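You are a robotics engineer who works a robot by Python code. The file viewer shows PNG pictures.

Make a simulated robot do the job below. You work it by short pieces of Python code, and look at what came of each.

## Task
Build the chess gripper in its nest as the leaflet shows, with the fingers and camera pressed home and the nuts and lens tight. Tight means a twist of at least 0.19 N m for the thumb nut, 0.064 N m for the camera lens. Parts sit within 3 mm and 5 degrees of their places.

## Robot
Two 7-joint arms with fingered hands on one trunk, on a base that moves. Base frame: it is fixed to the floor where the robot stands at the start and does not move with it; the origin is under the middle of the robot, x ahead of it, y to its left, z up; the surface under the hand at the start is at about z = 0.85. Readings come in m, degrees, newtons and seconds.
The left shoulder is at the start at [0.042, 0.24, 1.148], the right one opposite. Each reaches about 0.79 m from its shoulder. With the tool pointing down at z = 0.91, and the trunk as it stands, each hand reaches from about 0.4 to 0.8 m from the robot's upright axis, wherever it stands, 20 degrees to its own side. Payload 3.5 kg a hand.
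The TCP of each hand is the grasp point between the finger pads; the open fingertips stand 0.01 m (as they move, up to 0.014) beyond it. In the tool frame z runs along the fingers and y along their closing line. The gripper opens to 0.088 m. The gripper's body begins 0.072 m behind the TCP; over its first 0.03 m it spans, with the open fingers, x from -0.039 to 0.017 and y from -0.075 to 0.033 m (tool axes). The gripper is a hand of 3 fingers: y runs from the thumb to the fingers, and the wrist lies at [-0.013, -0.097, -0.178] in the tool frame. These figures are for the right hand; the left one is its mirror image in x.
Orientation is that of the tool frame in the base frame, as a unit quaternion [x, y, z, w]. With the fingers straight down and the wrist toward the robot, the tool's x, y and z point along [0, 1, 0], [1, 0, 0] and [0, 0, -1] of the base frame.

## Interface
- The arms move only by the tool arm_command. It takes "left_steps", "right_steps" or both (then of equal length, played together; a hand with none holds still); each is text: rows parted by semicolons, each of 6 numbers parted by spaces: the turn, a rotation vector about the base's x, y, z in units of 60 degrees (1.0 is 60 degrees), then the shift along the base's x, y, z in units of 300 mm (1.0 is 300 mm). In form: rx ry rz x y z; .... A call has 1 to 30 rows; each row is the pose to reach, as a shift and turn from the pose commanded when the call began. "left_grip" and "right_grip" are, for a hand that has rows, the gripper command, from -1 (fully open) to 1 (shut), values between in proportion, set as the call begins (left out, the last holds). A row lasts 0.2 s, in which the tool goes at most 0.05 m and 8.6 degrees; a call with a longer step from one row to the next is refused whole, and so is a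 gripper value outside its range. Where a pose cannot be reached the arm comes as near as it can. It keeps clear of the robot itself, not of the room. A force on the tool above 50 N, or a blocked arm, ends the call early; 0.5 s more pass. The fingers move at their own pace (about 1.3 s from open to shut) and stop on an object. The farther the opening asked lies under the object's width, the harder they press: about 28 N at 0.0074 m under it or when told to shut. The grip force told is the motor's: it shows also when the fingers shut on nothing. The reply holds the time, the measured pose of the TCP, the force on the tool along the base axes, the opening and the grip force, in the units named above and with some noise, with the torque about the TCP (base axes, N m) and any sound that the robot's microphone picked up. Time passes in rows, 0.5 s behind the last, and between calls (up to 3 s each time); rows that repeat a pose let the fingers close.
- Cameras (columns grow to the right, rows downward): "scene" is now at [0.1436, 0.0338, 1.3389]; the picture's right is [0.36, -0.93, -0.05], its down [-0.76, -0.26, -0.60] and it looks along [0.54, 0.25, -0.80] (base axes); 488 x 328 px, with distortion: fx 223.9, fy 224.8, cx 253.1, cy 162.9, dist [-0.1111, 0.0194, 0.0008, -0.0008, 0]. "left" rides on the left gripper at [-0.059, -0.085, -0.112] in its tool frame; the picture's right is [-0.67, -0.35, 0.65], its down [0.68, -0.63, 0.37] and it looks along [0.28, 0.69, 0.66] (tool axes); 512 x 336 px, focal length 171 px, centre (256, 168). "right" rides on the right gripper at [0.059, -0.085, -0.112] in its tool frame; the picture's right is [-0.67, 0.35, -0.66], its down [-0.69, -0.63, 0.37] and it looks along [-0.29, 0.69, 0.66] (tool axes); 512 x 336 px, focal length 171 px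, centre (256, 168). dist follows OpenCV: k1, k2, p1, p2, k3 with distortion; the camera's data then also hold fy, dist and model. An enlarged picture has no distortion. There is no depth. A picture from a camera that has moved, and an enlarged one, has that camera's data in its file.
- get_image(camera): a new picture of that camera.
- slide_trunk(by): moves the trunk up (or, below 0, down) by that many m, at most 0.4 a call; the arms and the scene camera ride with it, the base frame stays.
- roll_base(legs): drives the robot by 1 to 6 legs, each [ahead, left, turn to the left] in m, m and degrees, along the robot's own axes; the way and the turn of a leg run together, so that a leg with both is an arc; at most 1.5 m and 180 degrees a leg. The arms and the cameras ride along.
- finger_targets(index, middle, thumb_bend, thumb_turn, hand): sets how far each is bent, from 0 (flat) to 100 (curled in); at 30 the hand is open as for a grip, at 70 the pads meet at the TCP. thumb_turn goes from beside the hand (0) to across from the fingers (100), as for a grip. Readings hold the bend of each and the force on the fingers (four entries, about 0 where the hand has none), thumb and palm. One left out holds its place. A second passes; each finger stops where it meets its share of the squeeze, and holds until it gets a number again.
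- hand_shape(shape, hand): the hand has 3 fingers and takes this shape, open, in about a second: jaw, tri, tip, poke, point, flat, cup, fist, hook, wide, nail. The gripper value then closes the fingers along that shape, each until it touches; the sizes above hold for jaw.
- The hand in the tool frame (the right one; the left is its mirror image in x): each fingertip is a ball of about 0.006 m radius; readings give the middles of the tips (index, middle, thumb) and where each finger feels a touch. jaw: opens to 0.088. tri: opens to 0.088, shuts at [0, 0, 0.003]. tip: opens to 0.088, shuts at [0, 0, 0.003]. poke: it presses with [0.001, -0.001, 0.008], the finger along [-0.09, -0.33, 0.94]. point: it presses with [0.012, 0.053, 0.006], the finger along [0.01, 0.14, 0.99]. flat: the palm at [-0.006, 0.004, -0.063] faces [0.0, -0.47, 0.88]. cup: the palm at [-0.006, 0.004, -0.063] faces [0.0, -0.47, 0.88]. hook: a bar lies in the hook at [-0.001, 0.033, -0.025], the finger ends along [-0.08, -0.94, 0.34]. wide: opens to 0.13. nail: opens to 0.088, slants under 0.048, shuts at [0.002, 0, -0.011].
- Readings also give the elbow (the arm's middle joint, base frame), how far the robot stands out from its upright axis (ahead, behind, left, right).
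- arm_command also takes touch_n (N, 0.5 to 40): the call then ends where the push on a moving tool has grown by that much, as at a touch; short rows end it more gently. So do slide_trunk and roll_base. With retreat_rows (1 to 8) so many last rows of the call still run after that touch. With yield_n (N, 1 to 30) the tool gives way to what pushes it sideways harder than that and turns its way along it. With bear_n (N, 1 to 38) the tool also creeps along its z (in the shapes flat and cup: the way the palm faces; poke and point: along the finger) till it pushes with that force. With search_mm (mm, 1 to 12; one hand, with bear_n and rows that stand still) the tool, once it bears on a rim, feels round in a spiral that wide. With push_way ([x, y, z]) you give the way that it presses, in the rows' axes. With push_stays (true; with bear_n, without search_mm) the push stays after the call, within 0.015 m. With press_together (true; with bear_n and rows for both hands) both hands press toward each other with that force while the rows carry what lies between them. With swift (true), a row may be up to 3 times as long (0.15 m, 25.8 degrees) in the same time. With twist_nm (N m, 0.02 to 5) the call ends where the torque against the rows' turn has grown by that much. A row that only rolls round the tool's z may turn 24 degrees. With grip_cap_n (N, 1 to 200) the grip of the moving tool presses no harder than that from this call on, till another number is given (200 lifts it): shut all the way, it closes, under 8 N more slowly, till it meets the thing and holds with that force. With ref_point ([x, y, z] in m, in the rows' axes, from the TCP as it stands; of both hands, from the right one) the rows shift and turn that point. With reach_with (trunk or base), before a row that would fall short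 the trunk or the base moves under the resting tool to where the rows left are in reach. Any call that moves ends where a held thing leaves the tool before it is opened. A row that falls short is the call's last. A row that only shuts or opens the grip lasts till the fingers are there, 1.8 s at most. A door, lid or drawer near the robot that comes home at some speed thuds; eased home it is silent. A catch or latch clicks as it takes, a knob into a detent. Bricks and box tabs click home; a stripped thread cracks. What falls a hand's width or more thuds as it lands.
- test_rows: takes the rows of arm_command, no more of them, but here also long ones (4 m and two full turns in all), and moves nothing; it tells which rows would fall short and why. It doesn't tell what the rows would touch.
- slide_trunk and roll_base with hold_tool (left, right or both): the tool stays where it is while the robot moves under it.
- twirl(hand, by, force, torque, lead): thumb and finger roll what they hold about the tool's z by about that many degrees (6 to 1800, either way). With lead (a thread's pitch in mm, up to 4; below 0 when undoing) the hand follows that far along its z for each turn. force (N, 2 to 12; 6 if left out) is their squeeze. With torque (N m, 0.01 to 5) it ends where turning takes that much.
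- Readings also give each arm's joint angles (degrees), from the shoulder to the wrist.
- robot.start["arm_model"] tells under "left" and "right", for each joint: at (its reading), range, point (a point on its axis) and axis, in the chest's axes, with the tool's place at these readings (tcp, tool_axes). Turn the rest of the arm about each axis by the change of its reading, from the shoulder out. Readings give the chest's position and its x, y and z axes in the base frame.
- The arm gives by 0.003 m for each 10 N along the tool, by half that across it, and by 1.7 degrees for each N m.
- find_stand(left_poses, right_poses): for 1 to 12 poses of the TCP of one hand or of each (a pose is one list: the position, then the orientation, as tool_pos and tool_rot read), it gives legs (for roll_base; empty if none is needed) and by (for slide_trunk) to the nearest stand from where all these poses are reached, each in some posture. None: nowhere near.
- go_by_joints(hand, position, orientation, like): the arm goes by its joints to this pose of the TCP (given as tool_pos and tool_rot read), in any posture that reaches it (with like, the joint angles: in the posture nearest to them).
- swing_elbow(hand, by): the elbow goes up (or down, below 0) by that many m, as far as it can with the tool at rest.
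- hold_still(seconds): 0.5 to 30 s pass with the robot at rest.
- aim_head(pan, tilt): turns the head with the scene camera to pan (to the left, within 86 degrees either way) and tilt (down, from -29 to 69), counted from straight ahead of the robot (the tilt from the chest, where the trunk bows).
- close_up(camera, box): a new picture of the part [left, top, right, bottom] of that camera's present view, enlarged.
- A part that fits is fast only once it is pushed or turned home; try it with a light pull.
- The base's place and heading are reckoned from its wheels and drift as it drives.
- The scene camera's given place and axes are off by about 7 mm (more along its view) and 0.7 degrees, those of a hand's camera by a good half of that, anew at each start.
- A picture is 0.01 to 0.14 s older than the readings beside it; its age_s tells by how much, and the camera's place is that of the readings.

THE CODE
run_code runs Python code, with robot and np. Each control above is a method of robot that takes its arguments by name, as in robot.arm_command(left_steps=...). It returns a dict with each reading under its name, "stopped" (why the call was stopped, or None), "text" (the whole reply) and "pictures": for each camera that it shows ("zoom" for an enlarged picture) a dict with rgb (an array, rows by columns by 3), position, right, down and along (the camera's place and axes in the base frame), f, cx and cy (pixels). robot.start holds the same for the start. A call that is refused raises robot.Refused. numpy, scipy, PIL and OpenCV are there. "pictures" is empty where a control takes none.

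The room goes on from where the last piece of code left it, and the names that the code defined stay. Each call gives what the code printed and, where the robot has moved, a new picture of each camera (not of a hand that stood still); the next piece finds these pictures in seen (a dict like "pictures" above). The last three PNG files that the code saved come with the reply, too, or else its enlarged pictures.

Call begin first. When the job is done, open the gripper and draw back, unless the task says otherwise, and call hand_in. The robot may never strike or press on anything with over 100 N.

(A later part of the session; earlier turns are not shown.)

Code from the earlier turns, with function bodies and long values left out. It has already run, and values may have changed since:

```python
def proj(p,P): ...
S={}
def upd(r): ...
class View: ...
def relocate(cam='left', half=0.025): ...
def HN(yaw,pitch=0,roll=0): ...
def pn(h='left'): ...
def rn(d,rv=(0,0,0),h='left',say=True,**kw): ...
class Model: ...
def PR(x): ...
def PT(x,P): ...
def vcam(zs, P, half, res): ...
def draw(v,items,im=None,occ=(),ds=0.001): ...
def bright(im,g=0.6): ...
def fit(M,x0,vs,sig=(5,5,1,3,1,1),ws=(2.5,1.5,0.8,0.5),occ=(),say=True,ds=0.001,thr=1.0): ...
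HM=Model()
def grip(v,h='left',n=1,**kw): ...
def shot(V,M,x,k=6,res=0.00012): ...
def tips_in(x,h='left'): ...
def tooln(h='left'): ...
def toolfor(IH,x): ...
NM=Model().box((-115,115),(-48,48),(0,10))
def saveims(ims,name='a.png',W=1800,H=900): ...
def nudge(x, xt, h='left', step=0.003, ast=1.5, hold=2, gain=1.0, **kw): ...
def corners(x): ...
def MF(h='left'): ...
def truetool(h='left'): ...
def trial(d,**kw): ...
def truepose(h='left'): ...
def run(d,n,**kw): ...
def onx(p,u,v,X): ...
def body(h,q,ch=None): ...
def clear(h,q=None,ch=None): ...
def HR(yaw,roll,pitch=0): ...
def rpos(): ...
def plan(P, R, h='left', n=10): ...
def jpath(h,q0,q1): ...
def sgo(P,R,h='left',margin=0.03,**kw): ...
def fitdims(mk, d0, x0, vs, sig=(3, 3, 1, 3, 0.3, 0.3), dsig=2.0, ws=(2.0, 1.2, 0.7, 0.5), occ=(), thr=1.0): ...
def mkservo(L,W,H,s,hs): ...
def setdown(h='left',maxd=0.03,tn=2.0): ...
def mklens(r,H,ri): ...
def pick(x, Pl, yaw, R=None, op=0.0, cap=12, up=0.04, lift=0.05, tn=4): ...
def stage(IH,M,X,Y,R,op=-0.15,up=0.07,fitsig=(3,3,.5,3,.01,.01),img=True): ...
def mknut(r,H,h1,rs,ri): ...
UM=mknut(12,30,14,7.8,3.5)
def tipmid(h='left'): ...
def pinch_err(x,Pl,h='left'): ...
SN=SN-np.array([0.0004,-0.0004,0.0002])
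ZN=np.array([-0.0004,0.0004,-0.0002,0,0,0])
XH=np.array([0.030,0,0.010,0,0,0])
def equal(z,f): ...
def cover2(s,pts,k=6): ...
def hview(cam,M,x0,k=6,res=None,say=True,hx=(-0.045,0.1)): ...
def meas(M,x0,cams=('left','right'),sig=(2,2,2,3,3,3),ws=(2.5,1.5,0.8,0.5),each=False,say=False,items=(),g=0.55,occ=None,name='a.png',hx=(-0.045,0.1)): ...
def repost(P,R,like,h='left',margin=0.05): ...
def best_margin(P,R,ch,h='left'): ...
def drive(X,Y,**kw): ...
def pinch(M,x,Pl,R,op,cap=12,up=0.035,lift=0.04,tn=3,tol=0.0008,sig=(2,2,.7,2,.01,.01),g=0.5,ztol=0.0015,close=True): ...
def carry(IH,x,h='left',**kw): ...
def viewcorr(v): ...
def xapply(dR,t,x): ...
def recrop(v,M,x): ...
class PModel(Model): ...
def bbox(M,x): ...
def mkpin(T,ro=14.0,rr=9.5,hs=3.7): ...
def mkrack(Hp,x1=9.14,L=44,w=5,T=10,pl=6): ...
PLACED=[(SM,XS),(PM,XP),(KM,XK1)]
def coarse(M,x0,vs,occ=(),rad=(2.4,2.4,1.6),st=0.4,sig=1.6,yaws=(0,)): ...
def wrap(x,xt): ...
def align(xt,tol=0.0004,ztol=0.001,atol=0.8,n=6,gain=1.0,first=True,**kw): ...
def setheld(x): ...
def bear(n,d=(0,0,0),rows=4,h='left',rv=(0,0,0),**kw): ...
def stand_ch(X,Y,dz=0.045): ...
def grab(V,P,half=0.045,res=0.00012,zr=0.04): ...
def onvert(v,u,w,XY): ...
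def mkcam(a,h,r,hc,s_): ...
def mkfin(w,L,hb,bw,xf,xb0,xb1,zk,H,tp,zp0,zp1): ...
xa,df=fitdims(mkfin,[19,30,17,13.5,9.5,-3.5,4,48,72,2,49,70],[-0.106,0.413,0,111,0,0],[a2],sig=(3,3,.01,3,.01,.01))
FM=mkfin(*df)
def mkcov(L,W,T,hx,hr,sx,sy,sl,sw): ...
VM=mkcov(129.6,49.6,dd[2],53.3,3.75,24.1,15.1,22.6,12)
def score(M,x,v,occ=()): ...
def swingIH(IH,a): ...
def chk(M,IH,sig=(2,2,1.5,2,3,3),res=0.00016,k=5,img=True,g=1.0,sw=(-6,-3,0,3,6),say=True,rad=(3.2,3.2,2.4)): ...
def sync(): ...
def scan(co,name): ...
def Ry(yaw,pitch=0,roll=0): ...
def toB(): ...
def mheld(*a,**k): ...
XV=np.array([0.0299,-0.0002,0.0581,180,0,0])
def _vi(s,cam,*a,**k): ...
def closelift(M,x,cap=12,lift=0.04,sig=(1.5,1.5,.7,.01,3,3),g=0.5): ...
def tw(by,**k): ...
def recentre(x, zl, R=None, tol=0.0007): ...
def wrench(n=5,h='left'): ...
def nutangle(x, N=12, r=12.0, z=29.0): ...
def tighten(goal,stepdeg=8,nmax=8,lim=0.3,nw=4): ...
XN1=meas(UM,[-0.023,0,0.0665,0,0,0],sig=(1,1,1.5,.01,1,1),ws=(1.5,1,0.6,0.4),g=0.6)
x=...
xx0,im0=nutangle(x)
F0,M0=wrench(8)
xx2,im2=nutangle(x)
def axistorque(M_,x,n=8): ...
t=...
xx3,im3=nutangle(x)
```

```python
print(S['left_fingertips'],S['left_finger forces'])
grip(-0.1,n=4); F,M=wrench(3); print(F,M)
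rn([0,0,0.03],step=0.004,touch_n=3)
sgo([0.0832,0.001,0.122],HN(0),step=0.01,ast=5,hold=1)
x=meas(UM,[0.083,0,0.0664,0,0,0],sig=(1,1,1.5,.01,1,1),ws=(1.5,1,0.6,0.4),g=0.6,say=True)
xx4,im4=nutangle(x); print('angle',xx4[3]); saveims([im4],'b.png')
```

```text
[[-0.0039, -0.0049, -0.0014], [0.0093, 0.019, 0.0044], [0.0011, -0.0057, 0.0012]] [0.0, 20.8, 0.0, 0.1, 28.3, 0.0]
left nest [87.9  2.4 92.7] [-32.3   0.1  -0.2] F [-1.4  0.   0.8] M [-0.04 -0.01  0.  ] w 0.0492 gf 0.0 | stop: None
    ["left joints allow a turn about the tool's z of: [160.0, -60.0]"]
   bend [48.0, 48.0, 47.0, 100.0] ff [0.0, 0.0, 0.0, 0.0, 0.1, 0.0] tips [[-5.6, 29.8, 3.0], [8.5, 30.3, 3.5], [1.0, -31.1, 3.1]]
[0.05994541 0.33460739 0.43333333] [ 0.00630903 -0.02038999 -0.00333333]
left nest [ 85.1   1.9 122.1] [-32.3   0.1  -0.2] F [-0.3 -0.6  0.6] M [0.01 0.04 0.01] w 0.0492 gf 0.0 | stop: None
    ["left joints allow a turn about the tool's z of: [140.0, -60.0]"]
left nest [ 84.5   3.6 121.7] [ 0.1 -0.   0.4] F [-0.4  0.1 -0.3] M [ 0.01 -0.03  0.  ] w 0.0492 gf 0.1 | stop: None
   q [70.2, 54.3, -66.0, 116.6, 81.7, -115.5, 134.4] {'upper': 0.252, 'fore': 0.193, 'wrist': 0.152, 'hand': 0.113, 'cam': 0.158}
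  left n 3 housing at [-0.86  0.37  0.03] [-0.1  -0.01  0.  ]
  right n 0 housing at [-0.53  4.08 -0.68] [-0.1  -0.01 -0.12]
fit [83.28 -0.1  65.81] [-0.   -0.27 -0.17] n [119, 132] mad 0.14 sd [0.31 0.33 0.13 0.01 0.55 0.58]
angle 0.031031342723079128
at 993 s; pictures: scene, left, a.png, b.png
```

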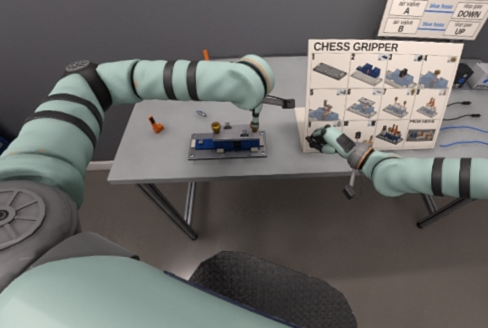

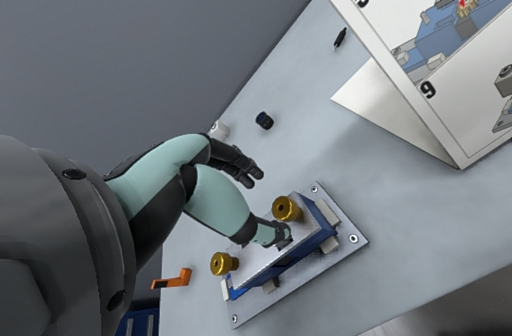

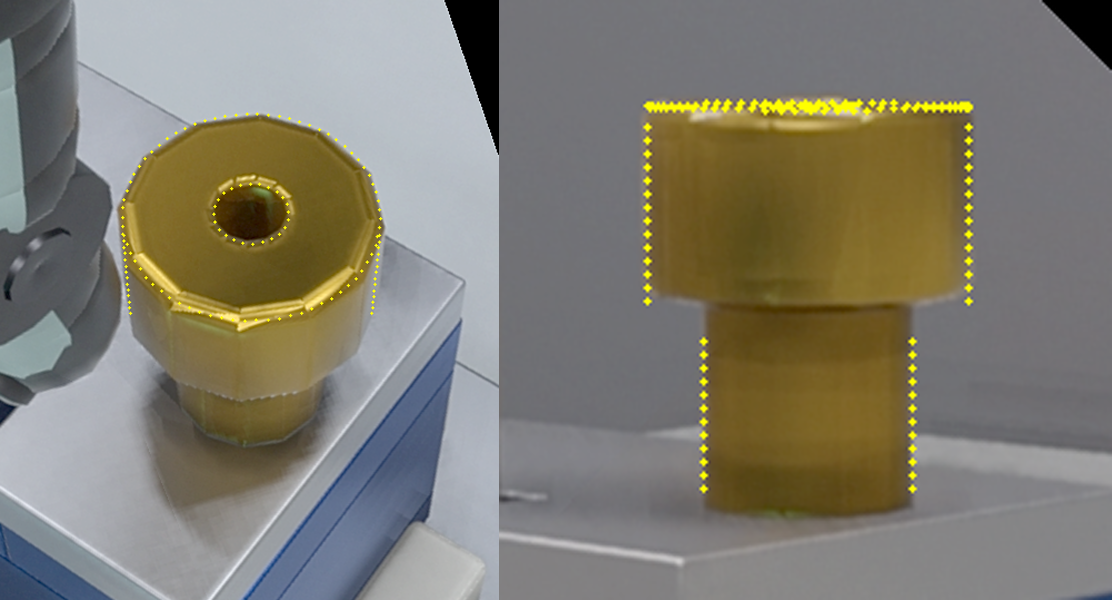

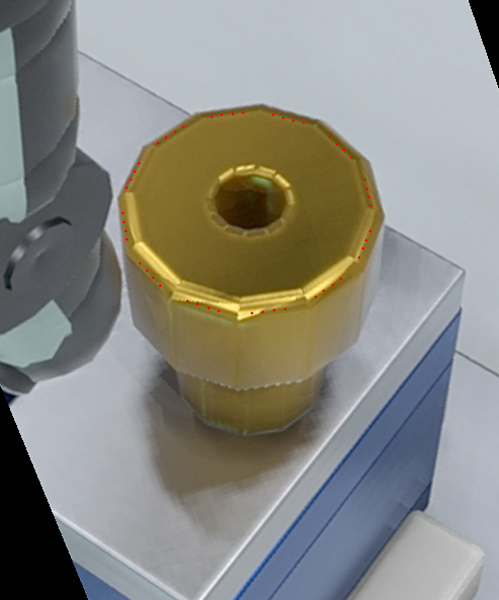

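```python
upd(robot.hand_shape(shape='tip',hand='left')); grip(0.15,n=3)
x=pinch(UM,np.array([0.0832,0,0.0662,0,0,0]),[0,0,0.0225],HN(14),op=0.15,up=0.028,sig=(2,2,.7,.01,.01,.01),close=False,tol=0.0005); print(tips_in(x))
F0,M0=wrench(8); print(F0.round(2),M0.round(3))
grip(1,n=6,grip_cap_n=200)
def tighten2(M_,x,goal,stepdeg=6,nmax=6,n=5,lim=0.31,fmax=6):
    for i in range(nmax+1):
        F,M=wrench(n); V=View('left',fix=False); v=shot(V,M_,x,6,0.0001); x=fit(M_,coarse(M_,x,[v],(),(3,3,1.2),sig=3),[v],sig=(2,2,.7,.01,.01,.01),say=False)
        p,R=tooln(); d=p-x[:3]; F=F-F0; t=(M-M0)[2]+d[0]*F[1]-d[1]*F[0]; ex=R.apply([1,0,0]); ey=R.apply([0,1,0]); off=d@ex
        print('yaw %.1f'%pn()[1][0],'F tool',(R.inv().apply(F)).round(1),'off x %.1f'%(off*1e3),'torque %.3f'%t,'w',S['left_gripper_width'])
        if t>=goal or i==nmax or abs(F@ex)>fmax or abs(off)>0.0035: break
        dp=-ex*np.clip(off*0.7,-0.001,0.001)+ey*np.clip((F@ey)*0.00012,-0.0005,0.0005); dp[2]=0
        r=rn(dp,[0,0,-stepdeg],ast=1.5,hold=1,twist_nm=max(0.06,lim-t),say=False)
        if r['stopped'] or r.get('sound'): print(r['stopped'],r.get('sound'))
    return x,t
x,t=tighten2(UM,x,0.25,nmax=5)
xx5,im5=nutangle(x); print('angle',xx5[3]); saveims([im5])
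```

```text
left nest [ 84.5   3.6 121.7] [ 0.1 -0.   0.4] F [-0.7 -0.2 -0.8] M [ 0.02 -0.01  0.05] w 0.037 gf 0.1 | stop: None
    ["left joints allow a turn about the tool's z of: [170.0, -30.0]"]
   bend [53.0, 93.0, 54.0, 100.0] ff [0.1, 0.0, 0.1, 0.0, 0.1, 0.0] tips [[0.5, 25.1, 2.9], [8.0, -3.3, -39.3], [-0.2, -25.2, 3.3]]
left nest [ 82.7   1.8 119.9] [14.1 -0.1 -0.3] F [0.5 0.1 0.1] M [ 0.01 -0.    0.  ] w 0.0371 gf 0.1 | stop: None
   q [74.4, 51.5, -70.4, 114.1, 91.1, -125.5, 154.8] {'upper': 0.261, 'fore': 0.183, 'wrist': 0.146, 'hand': 0.12, 'cam': 0.139}
fit [82.99  0.62 66.08] [-0. -0. -0.] n [141] mad 0.172 sd [0.42 0.41 0.78 0.01 0.01 0.01]
err tool [-1.3 -0.8 -3. ]
err tool [-0.  -0.2  1.3]
[[-6.9, 25.4, 23.3], [-7.5, -3.9, 65.5], [6.0, -23.3, 23.1]]
[-0.23  0.01 -0.16] [0.01  0.008 0.001]
left nest [83.7  3.1 91. ] [14.  -0.3 -0.3] F [0.9 1.2 0.1] M [ 0.02 -0.01 -0.01] w 0.0163 gf 28.3 | stop: None
    ["left joints allow a turn about the tool's z of: [200.0, -10.0]"]
   bend [63.0, 100.0, 61.0, 100.0] ff [25.8, 0.1, 0.0, 0.0, 24.5, 0.0] tips [[-0.4, 13.0, 2.6], [7.4, -1.7, -49.2], [0.9, -15.7, 2.4]]
yaw 14.0 F tool [-0.5  1.2 -0.5] off x -1.2 torque -0.042 w 0.0163
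yaw 8.2 F tool [-0.5  1.7 -0.3] off x -1.0 torque 0.037 w 0.0155
yaw 2.3 F tool [-2.9 -1.  -0.2] off x -1.0 torque 0.180 w 0.0155
yaw -3.3 F tool [-3.7 -0.5 -0.9] off x -0.5 torque 0.256 w 0.0155
angle 23.99046105460238
at 1020 s; pictures: scene, left, a.png
```

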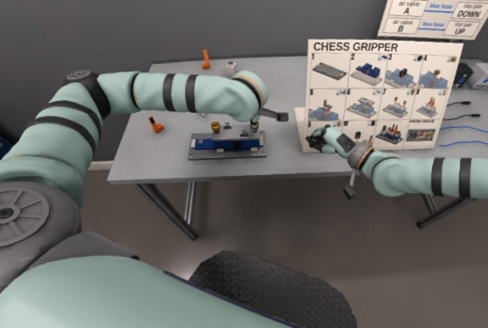

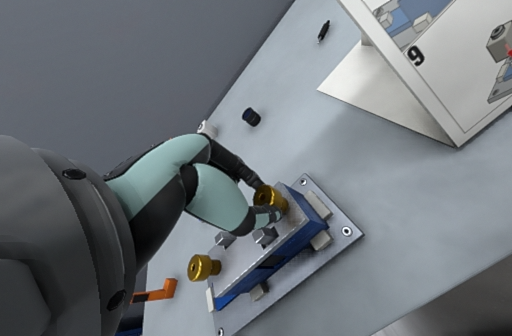

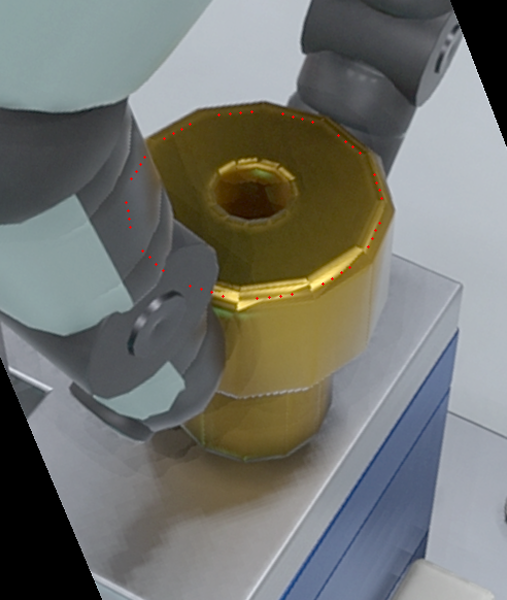

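```python
t=axistorque(UM,x)
rn([0,0,0],[0,0,5],ast=1.5,hold=1); grip(0.1,n=3); rn([0,0,0.035],step=0.006,touch_n=4)
XN2=meas(UM,[0.083,0,0.0664,0,0,0],sig=(1,1,1.5,.01,1,1),ws=(1.5,1,0.6,0.4),g=0.6); PLACED.append((UM,XN2)); a_,im5=nutangle(XN2); print('nut2 angle',a_[3])
sgo([-0.023,0.001,0.128],HN(0),step=0.015,hold=1)
a_,im6=nutangle(XN1); print('nut1 angle',a_[3]); yw=(a_[3]+15)%30; yw=yw-30 if yw>10 else yw; print(yw)
x=pinch(UM,XN1,[0,0,0.0225],HN(yw),op=0.15,up=0.03,sig=(2,2,.7,.01,.01,.01),close=False,tol=0.0005); print(tips_in(x))
F0,M0=wrench(8); grip(1,n=6,grip_cap_n=200)
x,t=tighten2(UM,x,0.24,nmax=5)
a_,im7=nutangle(x); print('angle',a_[3]); saveims([im5,im6,im7])
```

```text
yaw -3.3 F [ 4.  -0.7  0.8] off [ 0.4 -2.5] Mz 0.255 about axis 0.264
left nest [81.   3.4 91.4] [ 1.2 -0.  -0.2] F [ 4.6 -0.8 -0.5] M [ 0.01 -0.02  0.2 ] w 0.0154 gf 28.2 | stop: None
    ["left joints allow a turn about the tool's z of: [190.0, -30.0]"]
left nest [80.4  4.  92. ] [ 1.2 -0.2 -0.1] F [0.  0.1 0.6] M [0.01 0.01 0.04] w 0.039 gf 0.1 | stop: None
    ["left joints allow a turn about the tool's z of: [190.0, -30.0]"]
   bend [52.0, 93.0, 52.0, 100.0] ff [0.0, 0.0, 0.1, 0.0, 0.1, 0.0] tips [[-0.1, 26.3, 2.6], [6.6, -3.4, -39.3], [0.1, -27.1, 2.8]]
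left nest [ 80.1   3.2 127.5] [ 1.3 -0.1 -0.1] F [ 0.3 -0.3 -0.6] M [-0.03 -0.02  0.01] w 0.039 gf 0.1 | stop: None
    ["left joints allow a turn about the tool's z of: [170.0, -20.0]"]
fit [83.25 -0.22 65.76] [ 0.   -0.13 -0.11] n [119, 125] mad 0.135 sd [0.31 0.33 0.15 0.01 0.57 0.59]
nut2 angle 27.003564218833453
left nest [-22.6   1.8 126.4] [-0.3 -0.1 -0.2] F [ 0.5  0.5 -0.3] M [ 0.01 -0.    0.  ] w 0.039 gf 0.1 | stop: None
   q [60.8, 75.8, -60.9, 128.9, 76.9, -100.7, 122.8] {'upper': 0.283, 'fore': 0.251, 'wrist': 0.201, 'hand': 0.161, 'cam': 0.227}
nut1 angle 9.018110176251582
-5.981889823748418
left nest [-24.3   1.3 121.6] [-6.2  0.2  0.3] F [ 0.1 -0.   0.2] M [ 0.02 -0.03 -0.03] w 0.0377 gf 0.1 | stop: None
   q [58.6, 77.1, -60.1, 129.2, 73.1, -94.8, 114.8] {'upper': 0.282, 'fore': 0.245, 'wrist': 0.195, 'hand': 0.156, 'cam': 0.221}
fit [-23.18   2.15  66.51] [-0.   -0.35  0.01] n [133] mad 0.196 sd [0.28 0.53 0.81 0.01 0.01 0.01]
err tool [-1.1  0.1  0. ]
err tool [0.1 0.3 0.2]
[[2.3, 25.8, 22.3], [-6.7, -2.4, 64.5], [-2.8, -25.3, 21.8]]
left nest [-21.1   3.4  90.8] [-6.2  0.1  0.2] F [ 4.4 -0.1  1.3] M [ 0.03 -0.02  0.  ] w 0.0165 gf 27.5 | stop: None
    ["left joints allow a turn about the tool's z of: [310.0, -40.0]"]
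   bend [63.0, 100.0, 60.0, 100.0] ff [25.0, 0.1, 0.1, 0.0, 24.3, 0.0] tips [[-0.8, 14.2, 3.4], [6.5, -3.6, -48.6], [-0.6, -14.9, 2.4]]
yaw -6.3 F tool [-4.2  0.1 -0.3] off x -2.5 torque -0.020 w 0.0165
yaw -11.8 F tool [-6.2  1.2 -0.1] off x -2.7 torque 0.100 w 0.0162
angle 9.00397005704739
at 1047 s; pictures: scene, left, a.png
```

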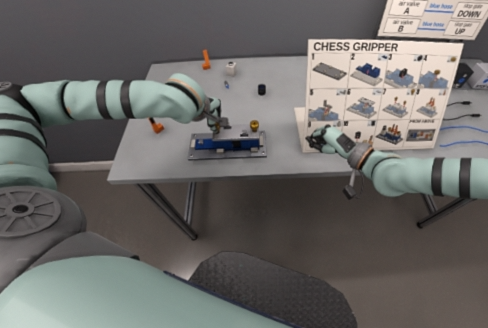

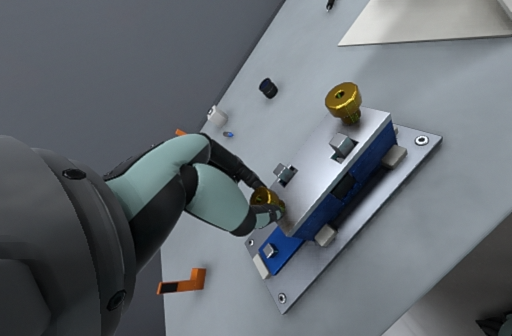

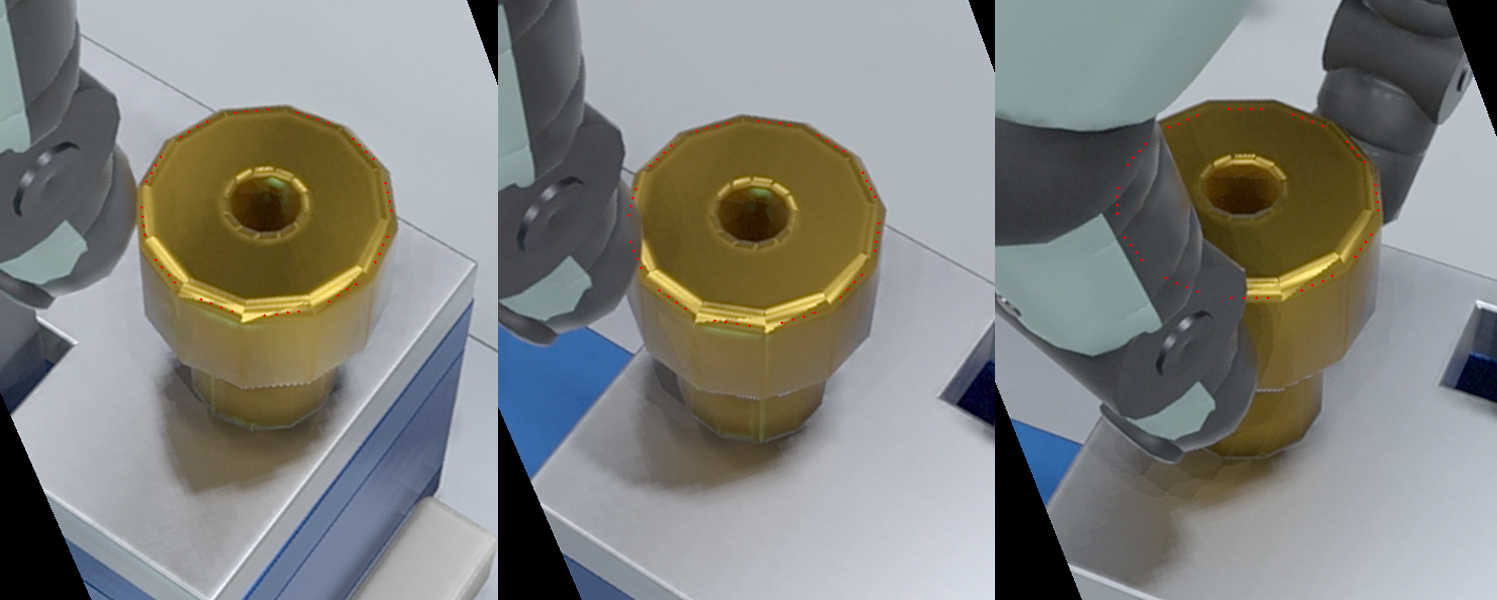

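```python
grip(0.15,n=3)
x=pinch(UM,XN1,[-0.0009,0,0.0225],HN(-6),op=0.15,up=0.012,sig=(2,2,.7,.01,.01,.01),close=False,tol=0.0005); print(tips_in(x))
F0,M0=wrench(8); grip(1,n=6,grip_cap_n=200)
x,t=tighten2(UM,x,0.24,nmax=5)
a_,im7=nutangle(x); print('angle',a_[3]); saveims([im7])
```

```text
left nest [-22.5   2.7  90.7] [-11.7  -0.    0. ] F [-0.1 -0.6  1.2] M [0.01 0.02 0.03] w 0.0377 gf 0.1 | stop: None
    ["left joints allow a turn about the tool's z of: [310.0, -40.0]"]
   bend [53.0, 93.0, 52.0, 100.0] ff [0.1, 0.0, 0.0, 0.1, 0.1, 0.0] tips [[-0.1, 25.3, 3.0], [7.1, -3.8, -40.4], [-0.3, -25.6, 1.8]]
left nest [-25.1   1.1 104.8] [-6.4 -0.1  0.2] F [ 0.2 -0.8 -0.2] M [-0.02 -0.    0.01] w 0.0377 gf 0.0 | stop: None
   q [56.3, 76.0, -60.6, 128.1, 69.9, -92.9, 114.1] {'upper': 0.271, 'fore': 0.227, 'wrist': 0.177, 'hand': 0.137, 'cam': 0.203}
fit [-22.81   1.46  66.57] [ 0.   -0.35  0.01] n [146] mad 0.189 sd [0.29 0.56 0.75 0.01 0.01 0.01]
err tool [-0.3  0.2 -0.1]
[[1.8, 26.0, 22.0], [-8.5, -1.1, 64.2], [-3.7, -24.6, 23.0]]
left nest [-27.4   3.7  88.7] [-6.4 -0.1  0.2] F [-3.8  0.2  0.4] M [ 0.03 -0.   -0.02] w 0.0167 gf 27.9 | stop: None
    ["left joints allow a turn about the tool's z of: [310.0, -40.0]"]
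   bend [64.0, 100.0, 60.0, 100.0] ff [22.4, 0.0, 0.1, 0.0, 23.0, 0.0] tips [[-0.3, 13.6, 3.3], [6.7, -2.7, -48.6], [0.3, -16.0, 2.6]]
yaw -6.5 F tool [ 4.2 -0.1  0.2] off x 4.5 torque -0.006 w 0.0168
angle 9.009197903911373
at 1060 s; pictures: scene, left, a.png
```

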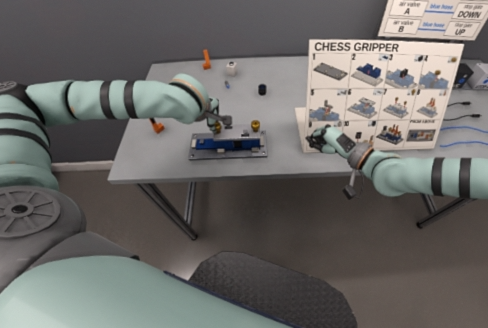

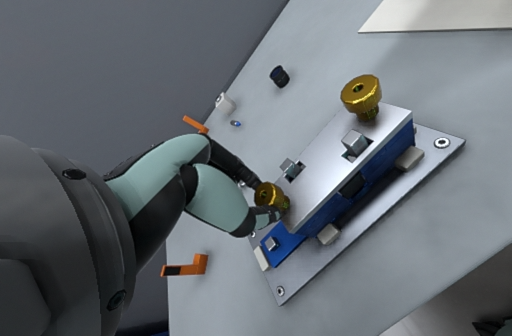

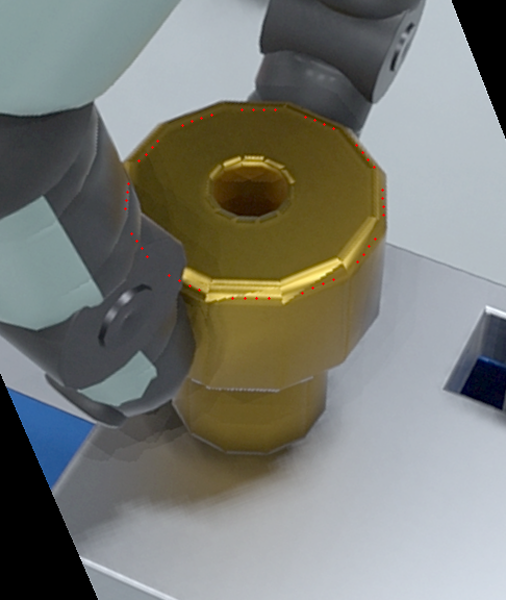

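```python
grip(0.15,n=3)
x=pinch(UM,XN1,[-0.0002,0,0.0225],HN(-6),op=0.15,up=0.012,sig=(2,2,.7,.01,.01,.01),close=False,tol=0.0003); print(tips_in(x))
F0,M0=wrench(8); grip(1,n=4,grip_cap_n=12); F,M=wrench(3); print(F.round(1))
grip(1,n=4,grip_cap_n=200)
x,t=tighten2(UM,x,0.24,nmax=5)
a_,im7=nutangle(x); print('angle',a_[3]); saveims([im7])
```

```text
left nest [-26.9   3.9  89.2] [-6.4 -0.1  0.2] F [-0.6 -0.3 -0.1] M [ 0.    0.   -0.01] w 0.0382 gf 0.1 | stop: None
    ["left joints allow a turn about the tool's z of: [310.0, -40.0]"]
   bend [53.0, 93.0, 54.0, 100.0] ff [0.1, 0.1, 0.0, 0.1, 0.0, 0.0] tips [[-1.1, 25.7, 3.5], [7.2, -2.6, -40.1], [-0.1, -25.7, 3.0]]
left nest [-21.8  -0.3 104. ] [-5.8  0.2  0.1] F [0.1 0.3 0.9] M [0.01 0.04 0.04] w 0.0382 gf 0.1 | stop: None
   q [56.2, 75.2, -60.8, 128.5, 69.5, -94.4, 115.7] {'upper': 0.267, 'fore': 0.224, 'wrist': 0.175, 'hand': 0.135, 'cam': 0.2}
fit [-21.6    1.89  66.57] [ 0.   -0.35  0.01] n [145] mad 0.176 sd [0.29 0.55 0.76 0.01 0.01 0.01]
err tool [ 0.8 -1.   0.7]
err tool [ 0.3 -0.4  0.6]
err tool [0.4 0.8 0.7]
err tool [-0.3 -0.1 -1.1]
[[3.4, 26.6, 20.7], [-8.3, -0.6, 63.8], [-3.0, -24.4, 20.6]]
left nest [-23.1   3.9  90.2] [-5.8  0.2  0.1] F [ 0.8 -1.9  0. ] M [0.02 0.01 0.  ] w 0.0211 gf 5.8 | stop: None
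    ["left joints allow a turn about the tool's z of: [310.0, -40.0]"]
   bend [60.0, 100.0, 61.0, 100.0] ff [4.1, 0.0, 0.0, 0.1, 5.7, 0.0] tips [[1.0, 16.2, 3.1], [7.1, -2.5, -48.5], [-0.8, -17.4, 1.9]]
[ 0.3 -1.9  0.1]
left nest [-22.2   4.1  89.4] [-5.9  0.2  0.1] F [ 5.5 -1.8 -0.8] M [-0.01 -0.04 -0.02] w 0.0183 gf 27.9 | stop: None
    ["left joints allow a turn about the tool's z of: [310.0, -40.0]"]
   bend [63.0, 100.0, 62.0, 100.0] ff [23.1, 0.0, 0.0, 0.0, 22.7, 0.0] tips [[-1.4, 13.6, 2.3], [6.7, -2.3, -48.6], [0.4, -15.0, 2.0]]
yaw -6.0 F tool [-4.9 -1.6  0.2] off x -2.1 torque -0.015 w 0.016
yaw -11.8 F tool [-6.  -1.4 -0.2] off x -2.4 torque 0.052 w 0.0161
angle 5.962745673259442
at 1082 s; pictures: scene, left, a.png
```

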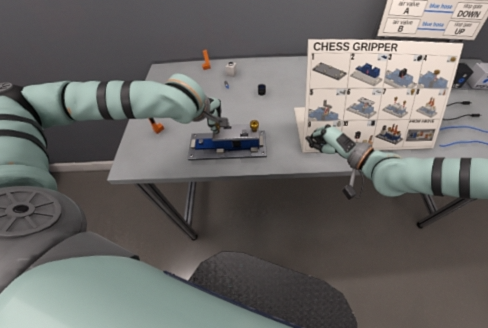

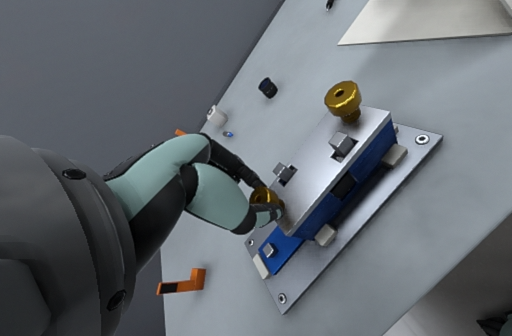

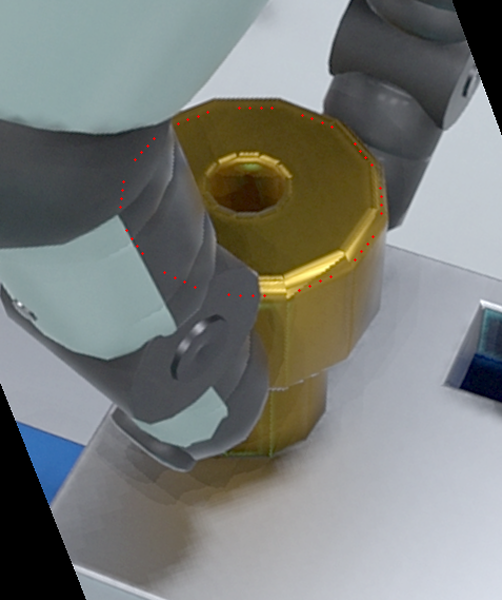

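```python
for i in range(5):
    F,M=wrench(3); R=tooln()[1]; ft=R.inv().apply(F-F0); print(ft.round(1),(M-M0)[2].round(3))
    if abs(ft[0])<2.5: break
    rn(R.apply([-np.sign(ft[0])*0.0008,0,0]),hold=1,say=False)
x,t=tighten2(UM,x,0.24,nmax=4,fmax=7)
a_,im7=nutangle(x); print('angle',a_[3]); saveims([im7])
```

```text
[-7.2 -1.2 -0.1] 0.1
[-10.3  -0.    0.3] 0.13
[-10.5  -0.6   0.2] 0.15
[-11.3   0.9   0.1] 0.17
[-14.   -0.3   0.3] 0.187
yaw -11.7 F tool [-13.6   1.9   0.4] off x -3.1 torque 0.186 w 0.0165
angle 8.94423710730071
at 1094 s; pictures: scene, a.png
```

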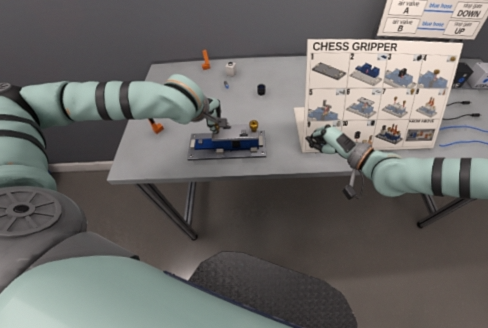

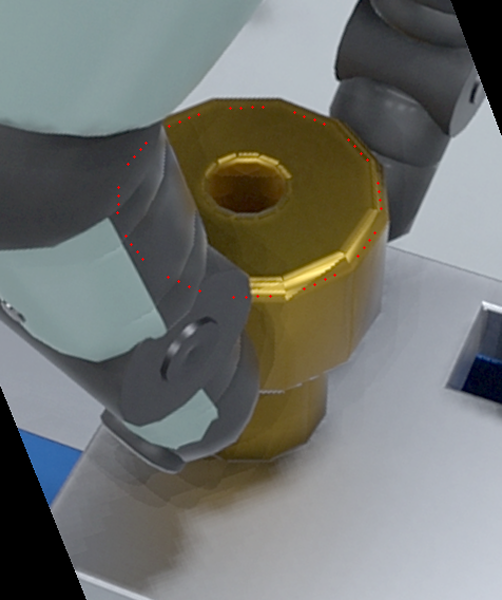

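```python
R=tooln()[1]; rn(R.apply([-0.003,0,0]),[0,0,3],step=0.001,ast=1,hold=1); grip(0.1,n=3); rn([0,0,0.04],step=0.006,touch_n=4)
sgo([0.02,0.0,0.135],HN(0),step=0.015,hold=1)
a_,im7=nutangle(XN1); print('nut1 angle',a_[3]); a_,im8=nutangle(XN2); print('nut2 angle',a_[3])
POM=Model().box((-6,6),(-5,5),(0,16.3))
relocate(half=0.008)
xp1=meas(POM,[0.0063,0.0153,0.0663,0,0,0],say=True,occ=[(VM,XV),(UM,XN1),(UM,XN2)],name='b.png',g=0.8); xp2=meas(POM,[0.055,-0.015,0.0663,0,0,0],occ=[(VM,XV),(UM,XN1),(UM,XN2)],g=0.8)
```

```text
left nest [-20.3   2.9  90. ] [-8.8  0.3  0.1] F [ 9.6 -2.1 -0.6] M [-0.   -0.03  0.11] w 0.0163 gf 28.2 | stop: None
    ["left joints allow a turn about the tool's z of: [310.0, -40.0]"]
left nest [-23.5   3.1  89. ] [-8.8  0.1  0.1] F [-0.9  0.5  0.2] M [ 0.    0.   -0.01] w 0.0407 gf 0.1 | stop: None
    ["left joints allow a turn about the tool's z of: [310.0, -40.0]"]
   bend [51.0, 93.0, 50.0, 100.0] ff [0.1, 0.0, 0.0, 0.0, 0.1, 0.0] tips [[-0.4, 26.2, 2.6], [7.4, -2.6, -39.6], [-0.4, -27.2, 1.8]]
left nest [-25.    4.  130.8] [-8.8  0.3  0.1] F [ 0.2 -0.7  0.8] M [0.   0.01 0.  ] w 0.0407 gf 0.1 | stop: None
    ["left joints allow a turn about the tool's z of: [150.0, -40.0]"]
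left nest [ 19.8  -0.4 134.9] [-0.  -0.1 -0.1] F [ 0.9 -0.  -0.8] M [ 0.   -0.02  0.01] w 0.0407 gf 0.2 | stop: None
   q [66.0, 67.3, -62.5, 125.6, 81.4, -109.4, 129.0] {'upper': 0.273, 'fore': 0.242, 'wrist': 0.208, 'hand': 0.168, 'cam': 0.2}
nut1 angle 23.995574086636825
nut2 angle 27.017910753933208
nest moved [0.9 1.4 0. ] 0.07 n 4 scale 0.9958 {'p': array([0.25813875, 0.16992436, 0.8502    ]), 'a': np.float64(-68.466070794632)}
  left n 4 housing at [-0.96  0.89  0.  ] [-0.26 -0.   -0.01]
  right n 0 housing at [-2.25  2.16 -1.47] [-0.16  0.04 -0.11]
fit [ 6.62 15.26 65.82] [-1.22 -0.49 -0.96] n [76, 55] mad 0.103 sd [0.41 0.48 0.2  1.56 1.61 1.47]
fit [ 54.63 -15.13  66.06] [ 0.71 -0.56  0.81] n [73, 77] mad 0.155 sd [0.28 0.46 0.21 1.28 1.73 1.25]
at 1100 s; pictures: scene, left, b.png, a.png
```

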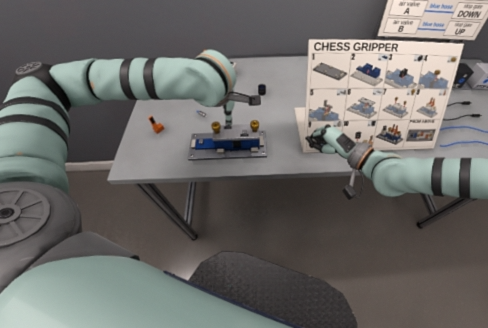

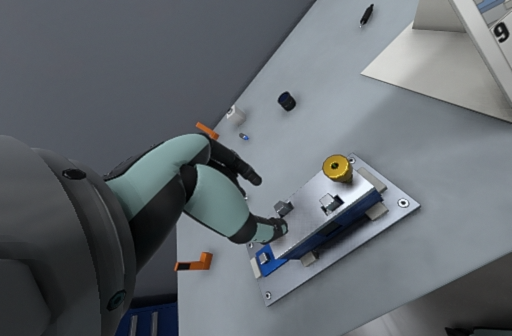

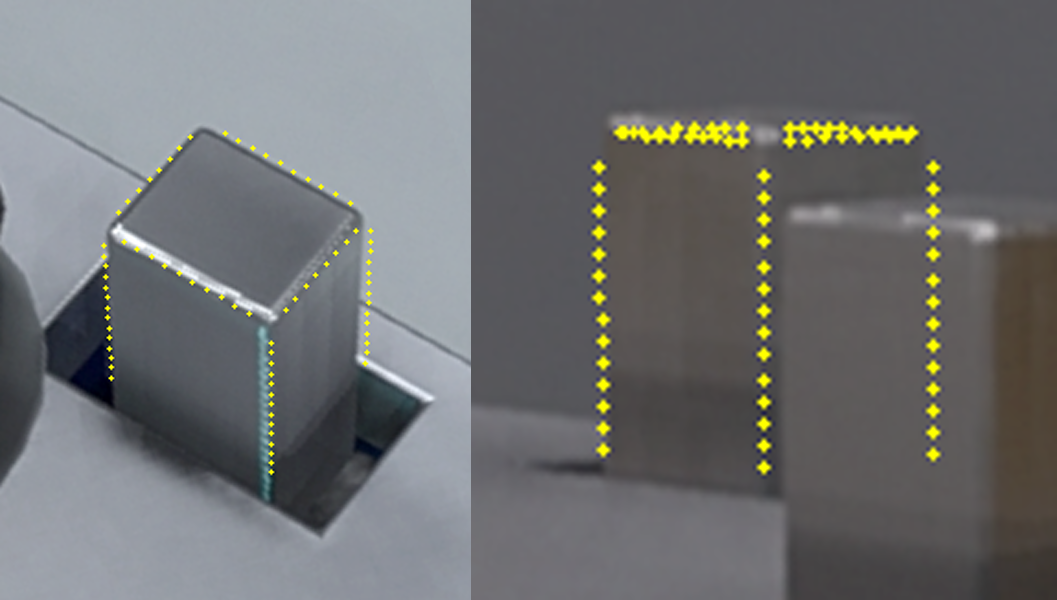

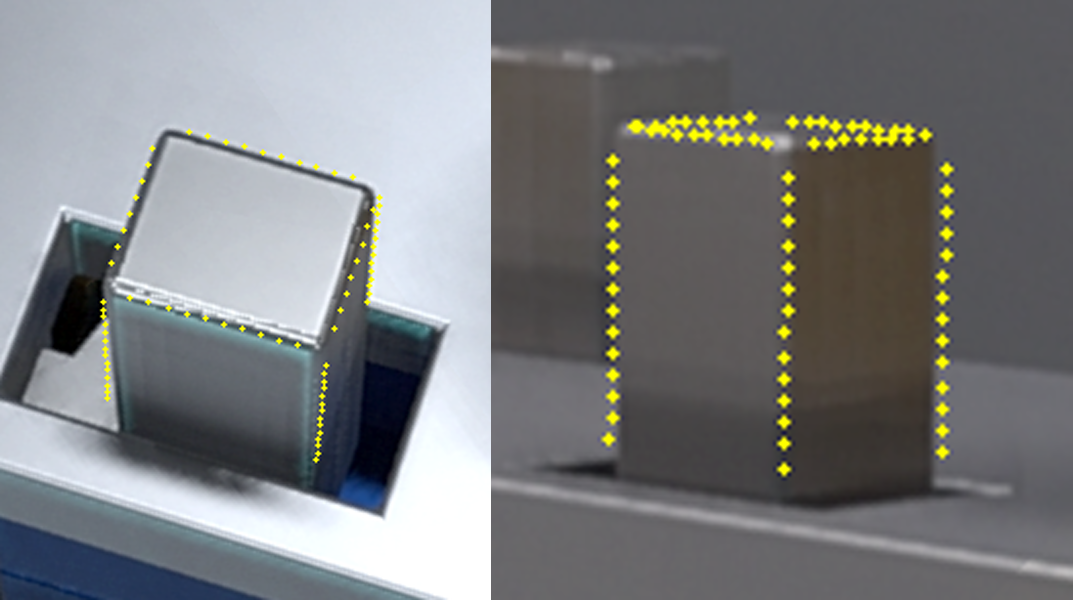

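```python
def housing_in_nest():
    V=View('left',half=0.006,quiet=True); HB_=np.array([[x,y,z] for x in(-0.1,0.1) for y in(-0.027,0.027) for z in(0.015,0.06)]); Z=V.cover(HB_,6)
    P=HB_.mean(0); v=vcam(Z,P,0.002,0.00018); uv=np.abs(proj(v,HB_)-[v['cx'],v['cy']]).max(0)*0.00018; v=vcam(Z,P,tuple(np.minimum(uv,0.13)),0.00018)
    xh=fit(HM,XH,[v],sig=(1.5,1.5,.1,.6,.05,.05),ws=(2,1.2,0.7,0.5),occ=[(NM,ZN)]+PLACED); print(V.n); return xh,v
xh,v=housing_in_nest(); SN0=SN.copy()
saveims([draw(v,[(HM,xh,(255,255,0))],bright(v['rgb']),occ=[(NM,ZN)]+PLACED)],'b.png')
xh[2]=XH[2]; xh[4:]=0; SN=PR(xh).inv().apply(SN0-xh[:3])+XH[:3]; print(((SN-SN0)*1e3).round(2)); relocate(half=0.008)
sgo([-0.12,0.02,0.15],HN(-20),step=0.025)
a_,im7=nutangle(XN1); print('nut1 angle',a_[3])
sgo([-0.235,0.07,0.125],HN(-40),step=0.02,hold=2)
V=View('left',fix=False); b4=grab(V,[-0.236,0.083,0.035],0.05)
best=max((score(FM,xx,b4),tuple(xx)) for xx in [fit(FM,coarse(FM,[-0.236,0.083,0,a,0,0],[b4],(),(6,6,0),st=1,sig=8),[b4],sig=(3,3,.5,5,.01,.01),say=False) for a in(-50,-43,-36)]); xb=np.array(best[1]); print(best)
saveims([draw(b4,[(FM,xb,(0,0,255))],bright(b4['rgb'])),im7])
```

```text
fit [29.    0.9   9.99] [-0.29  0.   -0.01] n [466] mad 0.048 sd [0.08 0.08 0.1  0.06 0.05 0.05]
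4
[[ 0.8  -1.59  0.  ]
 [ 0.8  -0.51  0.  ]
 [ 1.19 -0.51  0.  ]
 [ 1.19 -1.58  0.  ]]
nest moved [-1.   1.1  0. ] -0.29 n 4 scale 0.9959 {'p': array([0.25876371, 0.17123835, 0.8502    ]), 'a': np.float64(-68.7537388749568)}
left nest [-119.8   19.5  146.3] [-19.8   0.1   0.1] F [ 0.5 -0.1 -0.2] M [ 0.05 -0.01 -0.01] w 0.0404 gf 0.0 | stop: None
   q [46.6, 100.6, -52.3, 126.0, 75.5, -56.8, 73.4] {'upper': 0.293, 'fore': 0.269, 'wrist': 0.219, 'hand': 0.179, 'cam': 0.245}
nut1 angle 9.007594848941451
left nest [-236.    71.   126.5] [-40.1  -0.1   0.1] F [0.  0.1 0.1] M [-0.02  0.02  0.  ] w 0.0404 gf 0.1 | stop: None
   q [37.9, 105.4, -55.2, 99.2, 127.2, -34.9, -14.9] {'upper': 0.291, 'fore': 0.249, 'wrist': 0.2, 'hand': 0.16, 'cam': 0.225}
(np.float64(0.6187619332701167), (np.float64(-0.23357226309925572), np.float64(0.0779304100069828), np.float64(-3.899600310355933e-05), np.float64(-40.151992583851616), np.float64(-6.762535948505485e-06), np.float64(-9.130551381526283e-05)))
at 1104 s; pictures: scene, left, b.png, a.png
```

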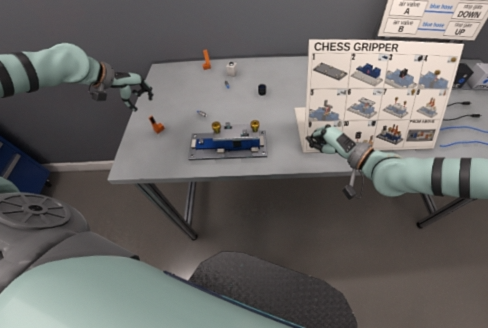

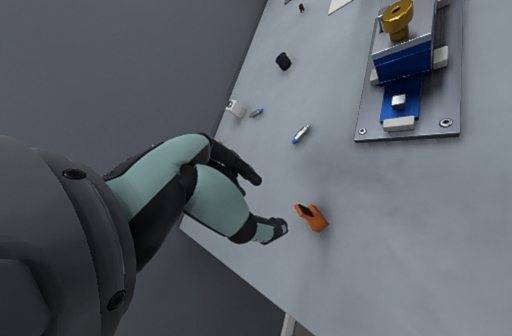

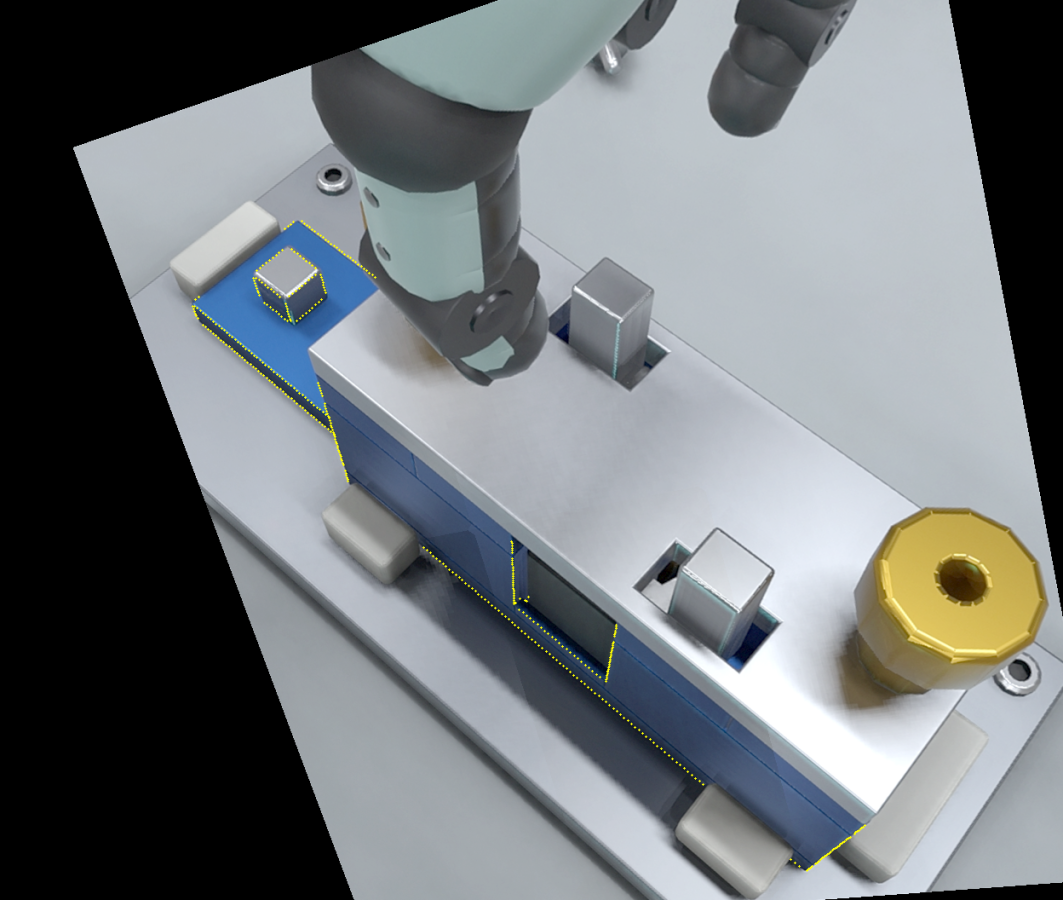

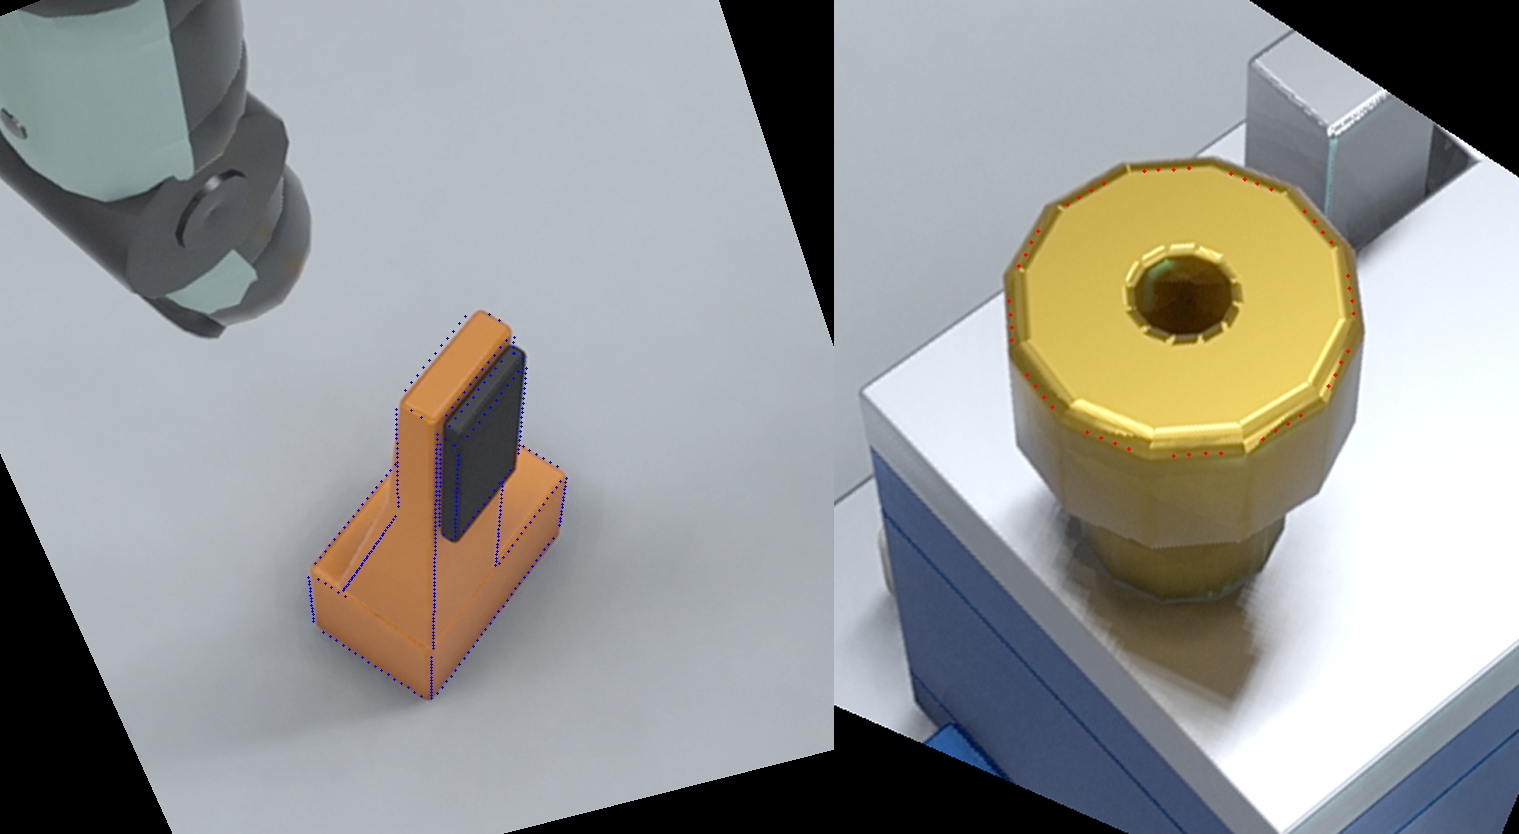

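```python
xb,df2=fitdims(mkfin,[18.9,30.4,16.8,13.7,9.45,-4.4,4.7,49,72.5,2.1,47,69],xb,[b4],sig=(2,2,.3,2,.01,.01),dsig=np.array([1,1,1,1,1,1,1,2,1,1,2,2]),ws=(1.5,1,0.7,0.5))
df=(df+df2)/2; df[[9,10,11]]=df2[[9,10,11]]; FM=mkfin(*df); print(df.round(2))
im=draw(b4,[(mkfin(*df2),xb,(0,0,255))],bright(b4['rgb'])); saveims([im],'b.png',H=700)
PLF=np.array([(df[4]+df[6])/2+0.3,-df[1]/2+df[3]/2,55])*1e-3; print(PLF)
x=pinch(FM,xb,PLF,HN(xb[3]),op=0.3,up=0.04,sig=(2,2,.7,2,.01,.01),close=False,tol=0.0005); print(x,tips_in(x))
```

```text
fitdims [-233.47   77.88   -0.04] [-40.47  -0.     0.  ] dims [18.72 30.03 17.1  13.09  9.48 -5.44  4.57 49.7  72.14  2.19 47.59 70.4 ] sd [0.27 0.39 0.65 0.45 0.24 0.48 0.29 1.83 0.63 0.25 1.1  0.97] mad 0.094
[18.78 30.25 16.85 13.38  9.54 -4.89  4.63 49.39 72.65  2.19 47.59 70.4 ]
[ 0.0073875  -0.00843749  0.055     ]
left nest [-233.3   67.9   96.2] [-40.4  -0.2   0.1] F [-0.8 -0.4  0.6] M [-0.01  0.03  0.  ] w 0.0293 gf 0.1 | stop: None
   q [36.0, 102.5, -56.2, 98.6, 124.0, -31.5, -15.8] {'upper': 0.29, 'fore': 0.219, 'wrist': 0.17, 'hand': 0.13, 'cam': 0.195}
fit [-233.7    76.67   -0.14] [-40.66  -0.    -0.  ] n [322] mad 0.115 sd [0.12 0.45 0.77 0.45 0.01 0.01]
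err tool [-0.3  1.4 -0.3]
[ -0.23265944   0.07681825  -0.0002399  -40.12686073  -0.00025286   0.00003019] [[7.7, 12.0, 54.2], [0.4, -11.7, 96.0], [6.6, -30.8, 54.4]]
at 1108 s; pictures: scene, left, b.png, a.png
```

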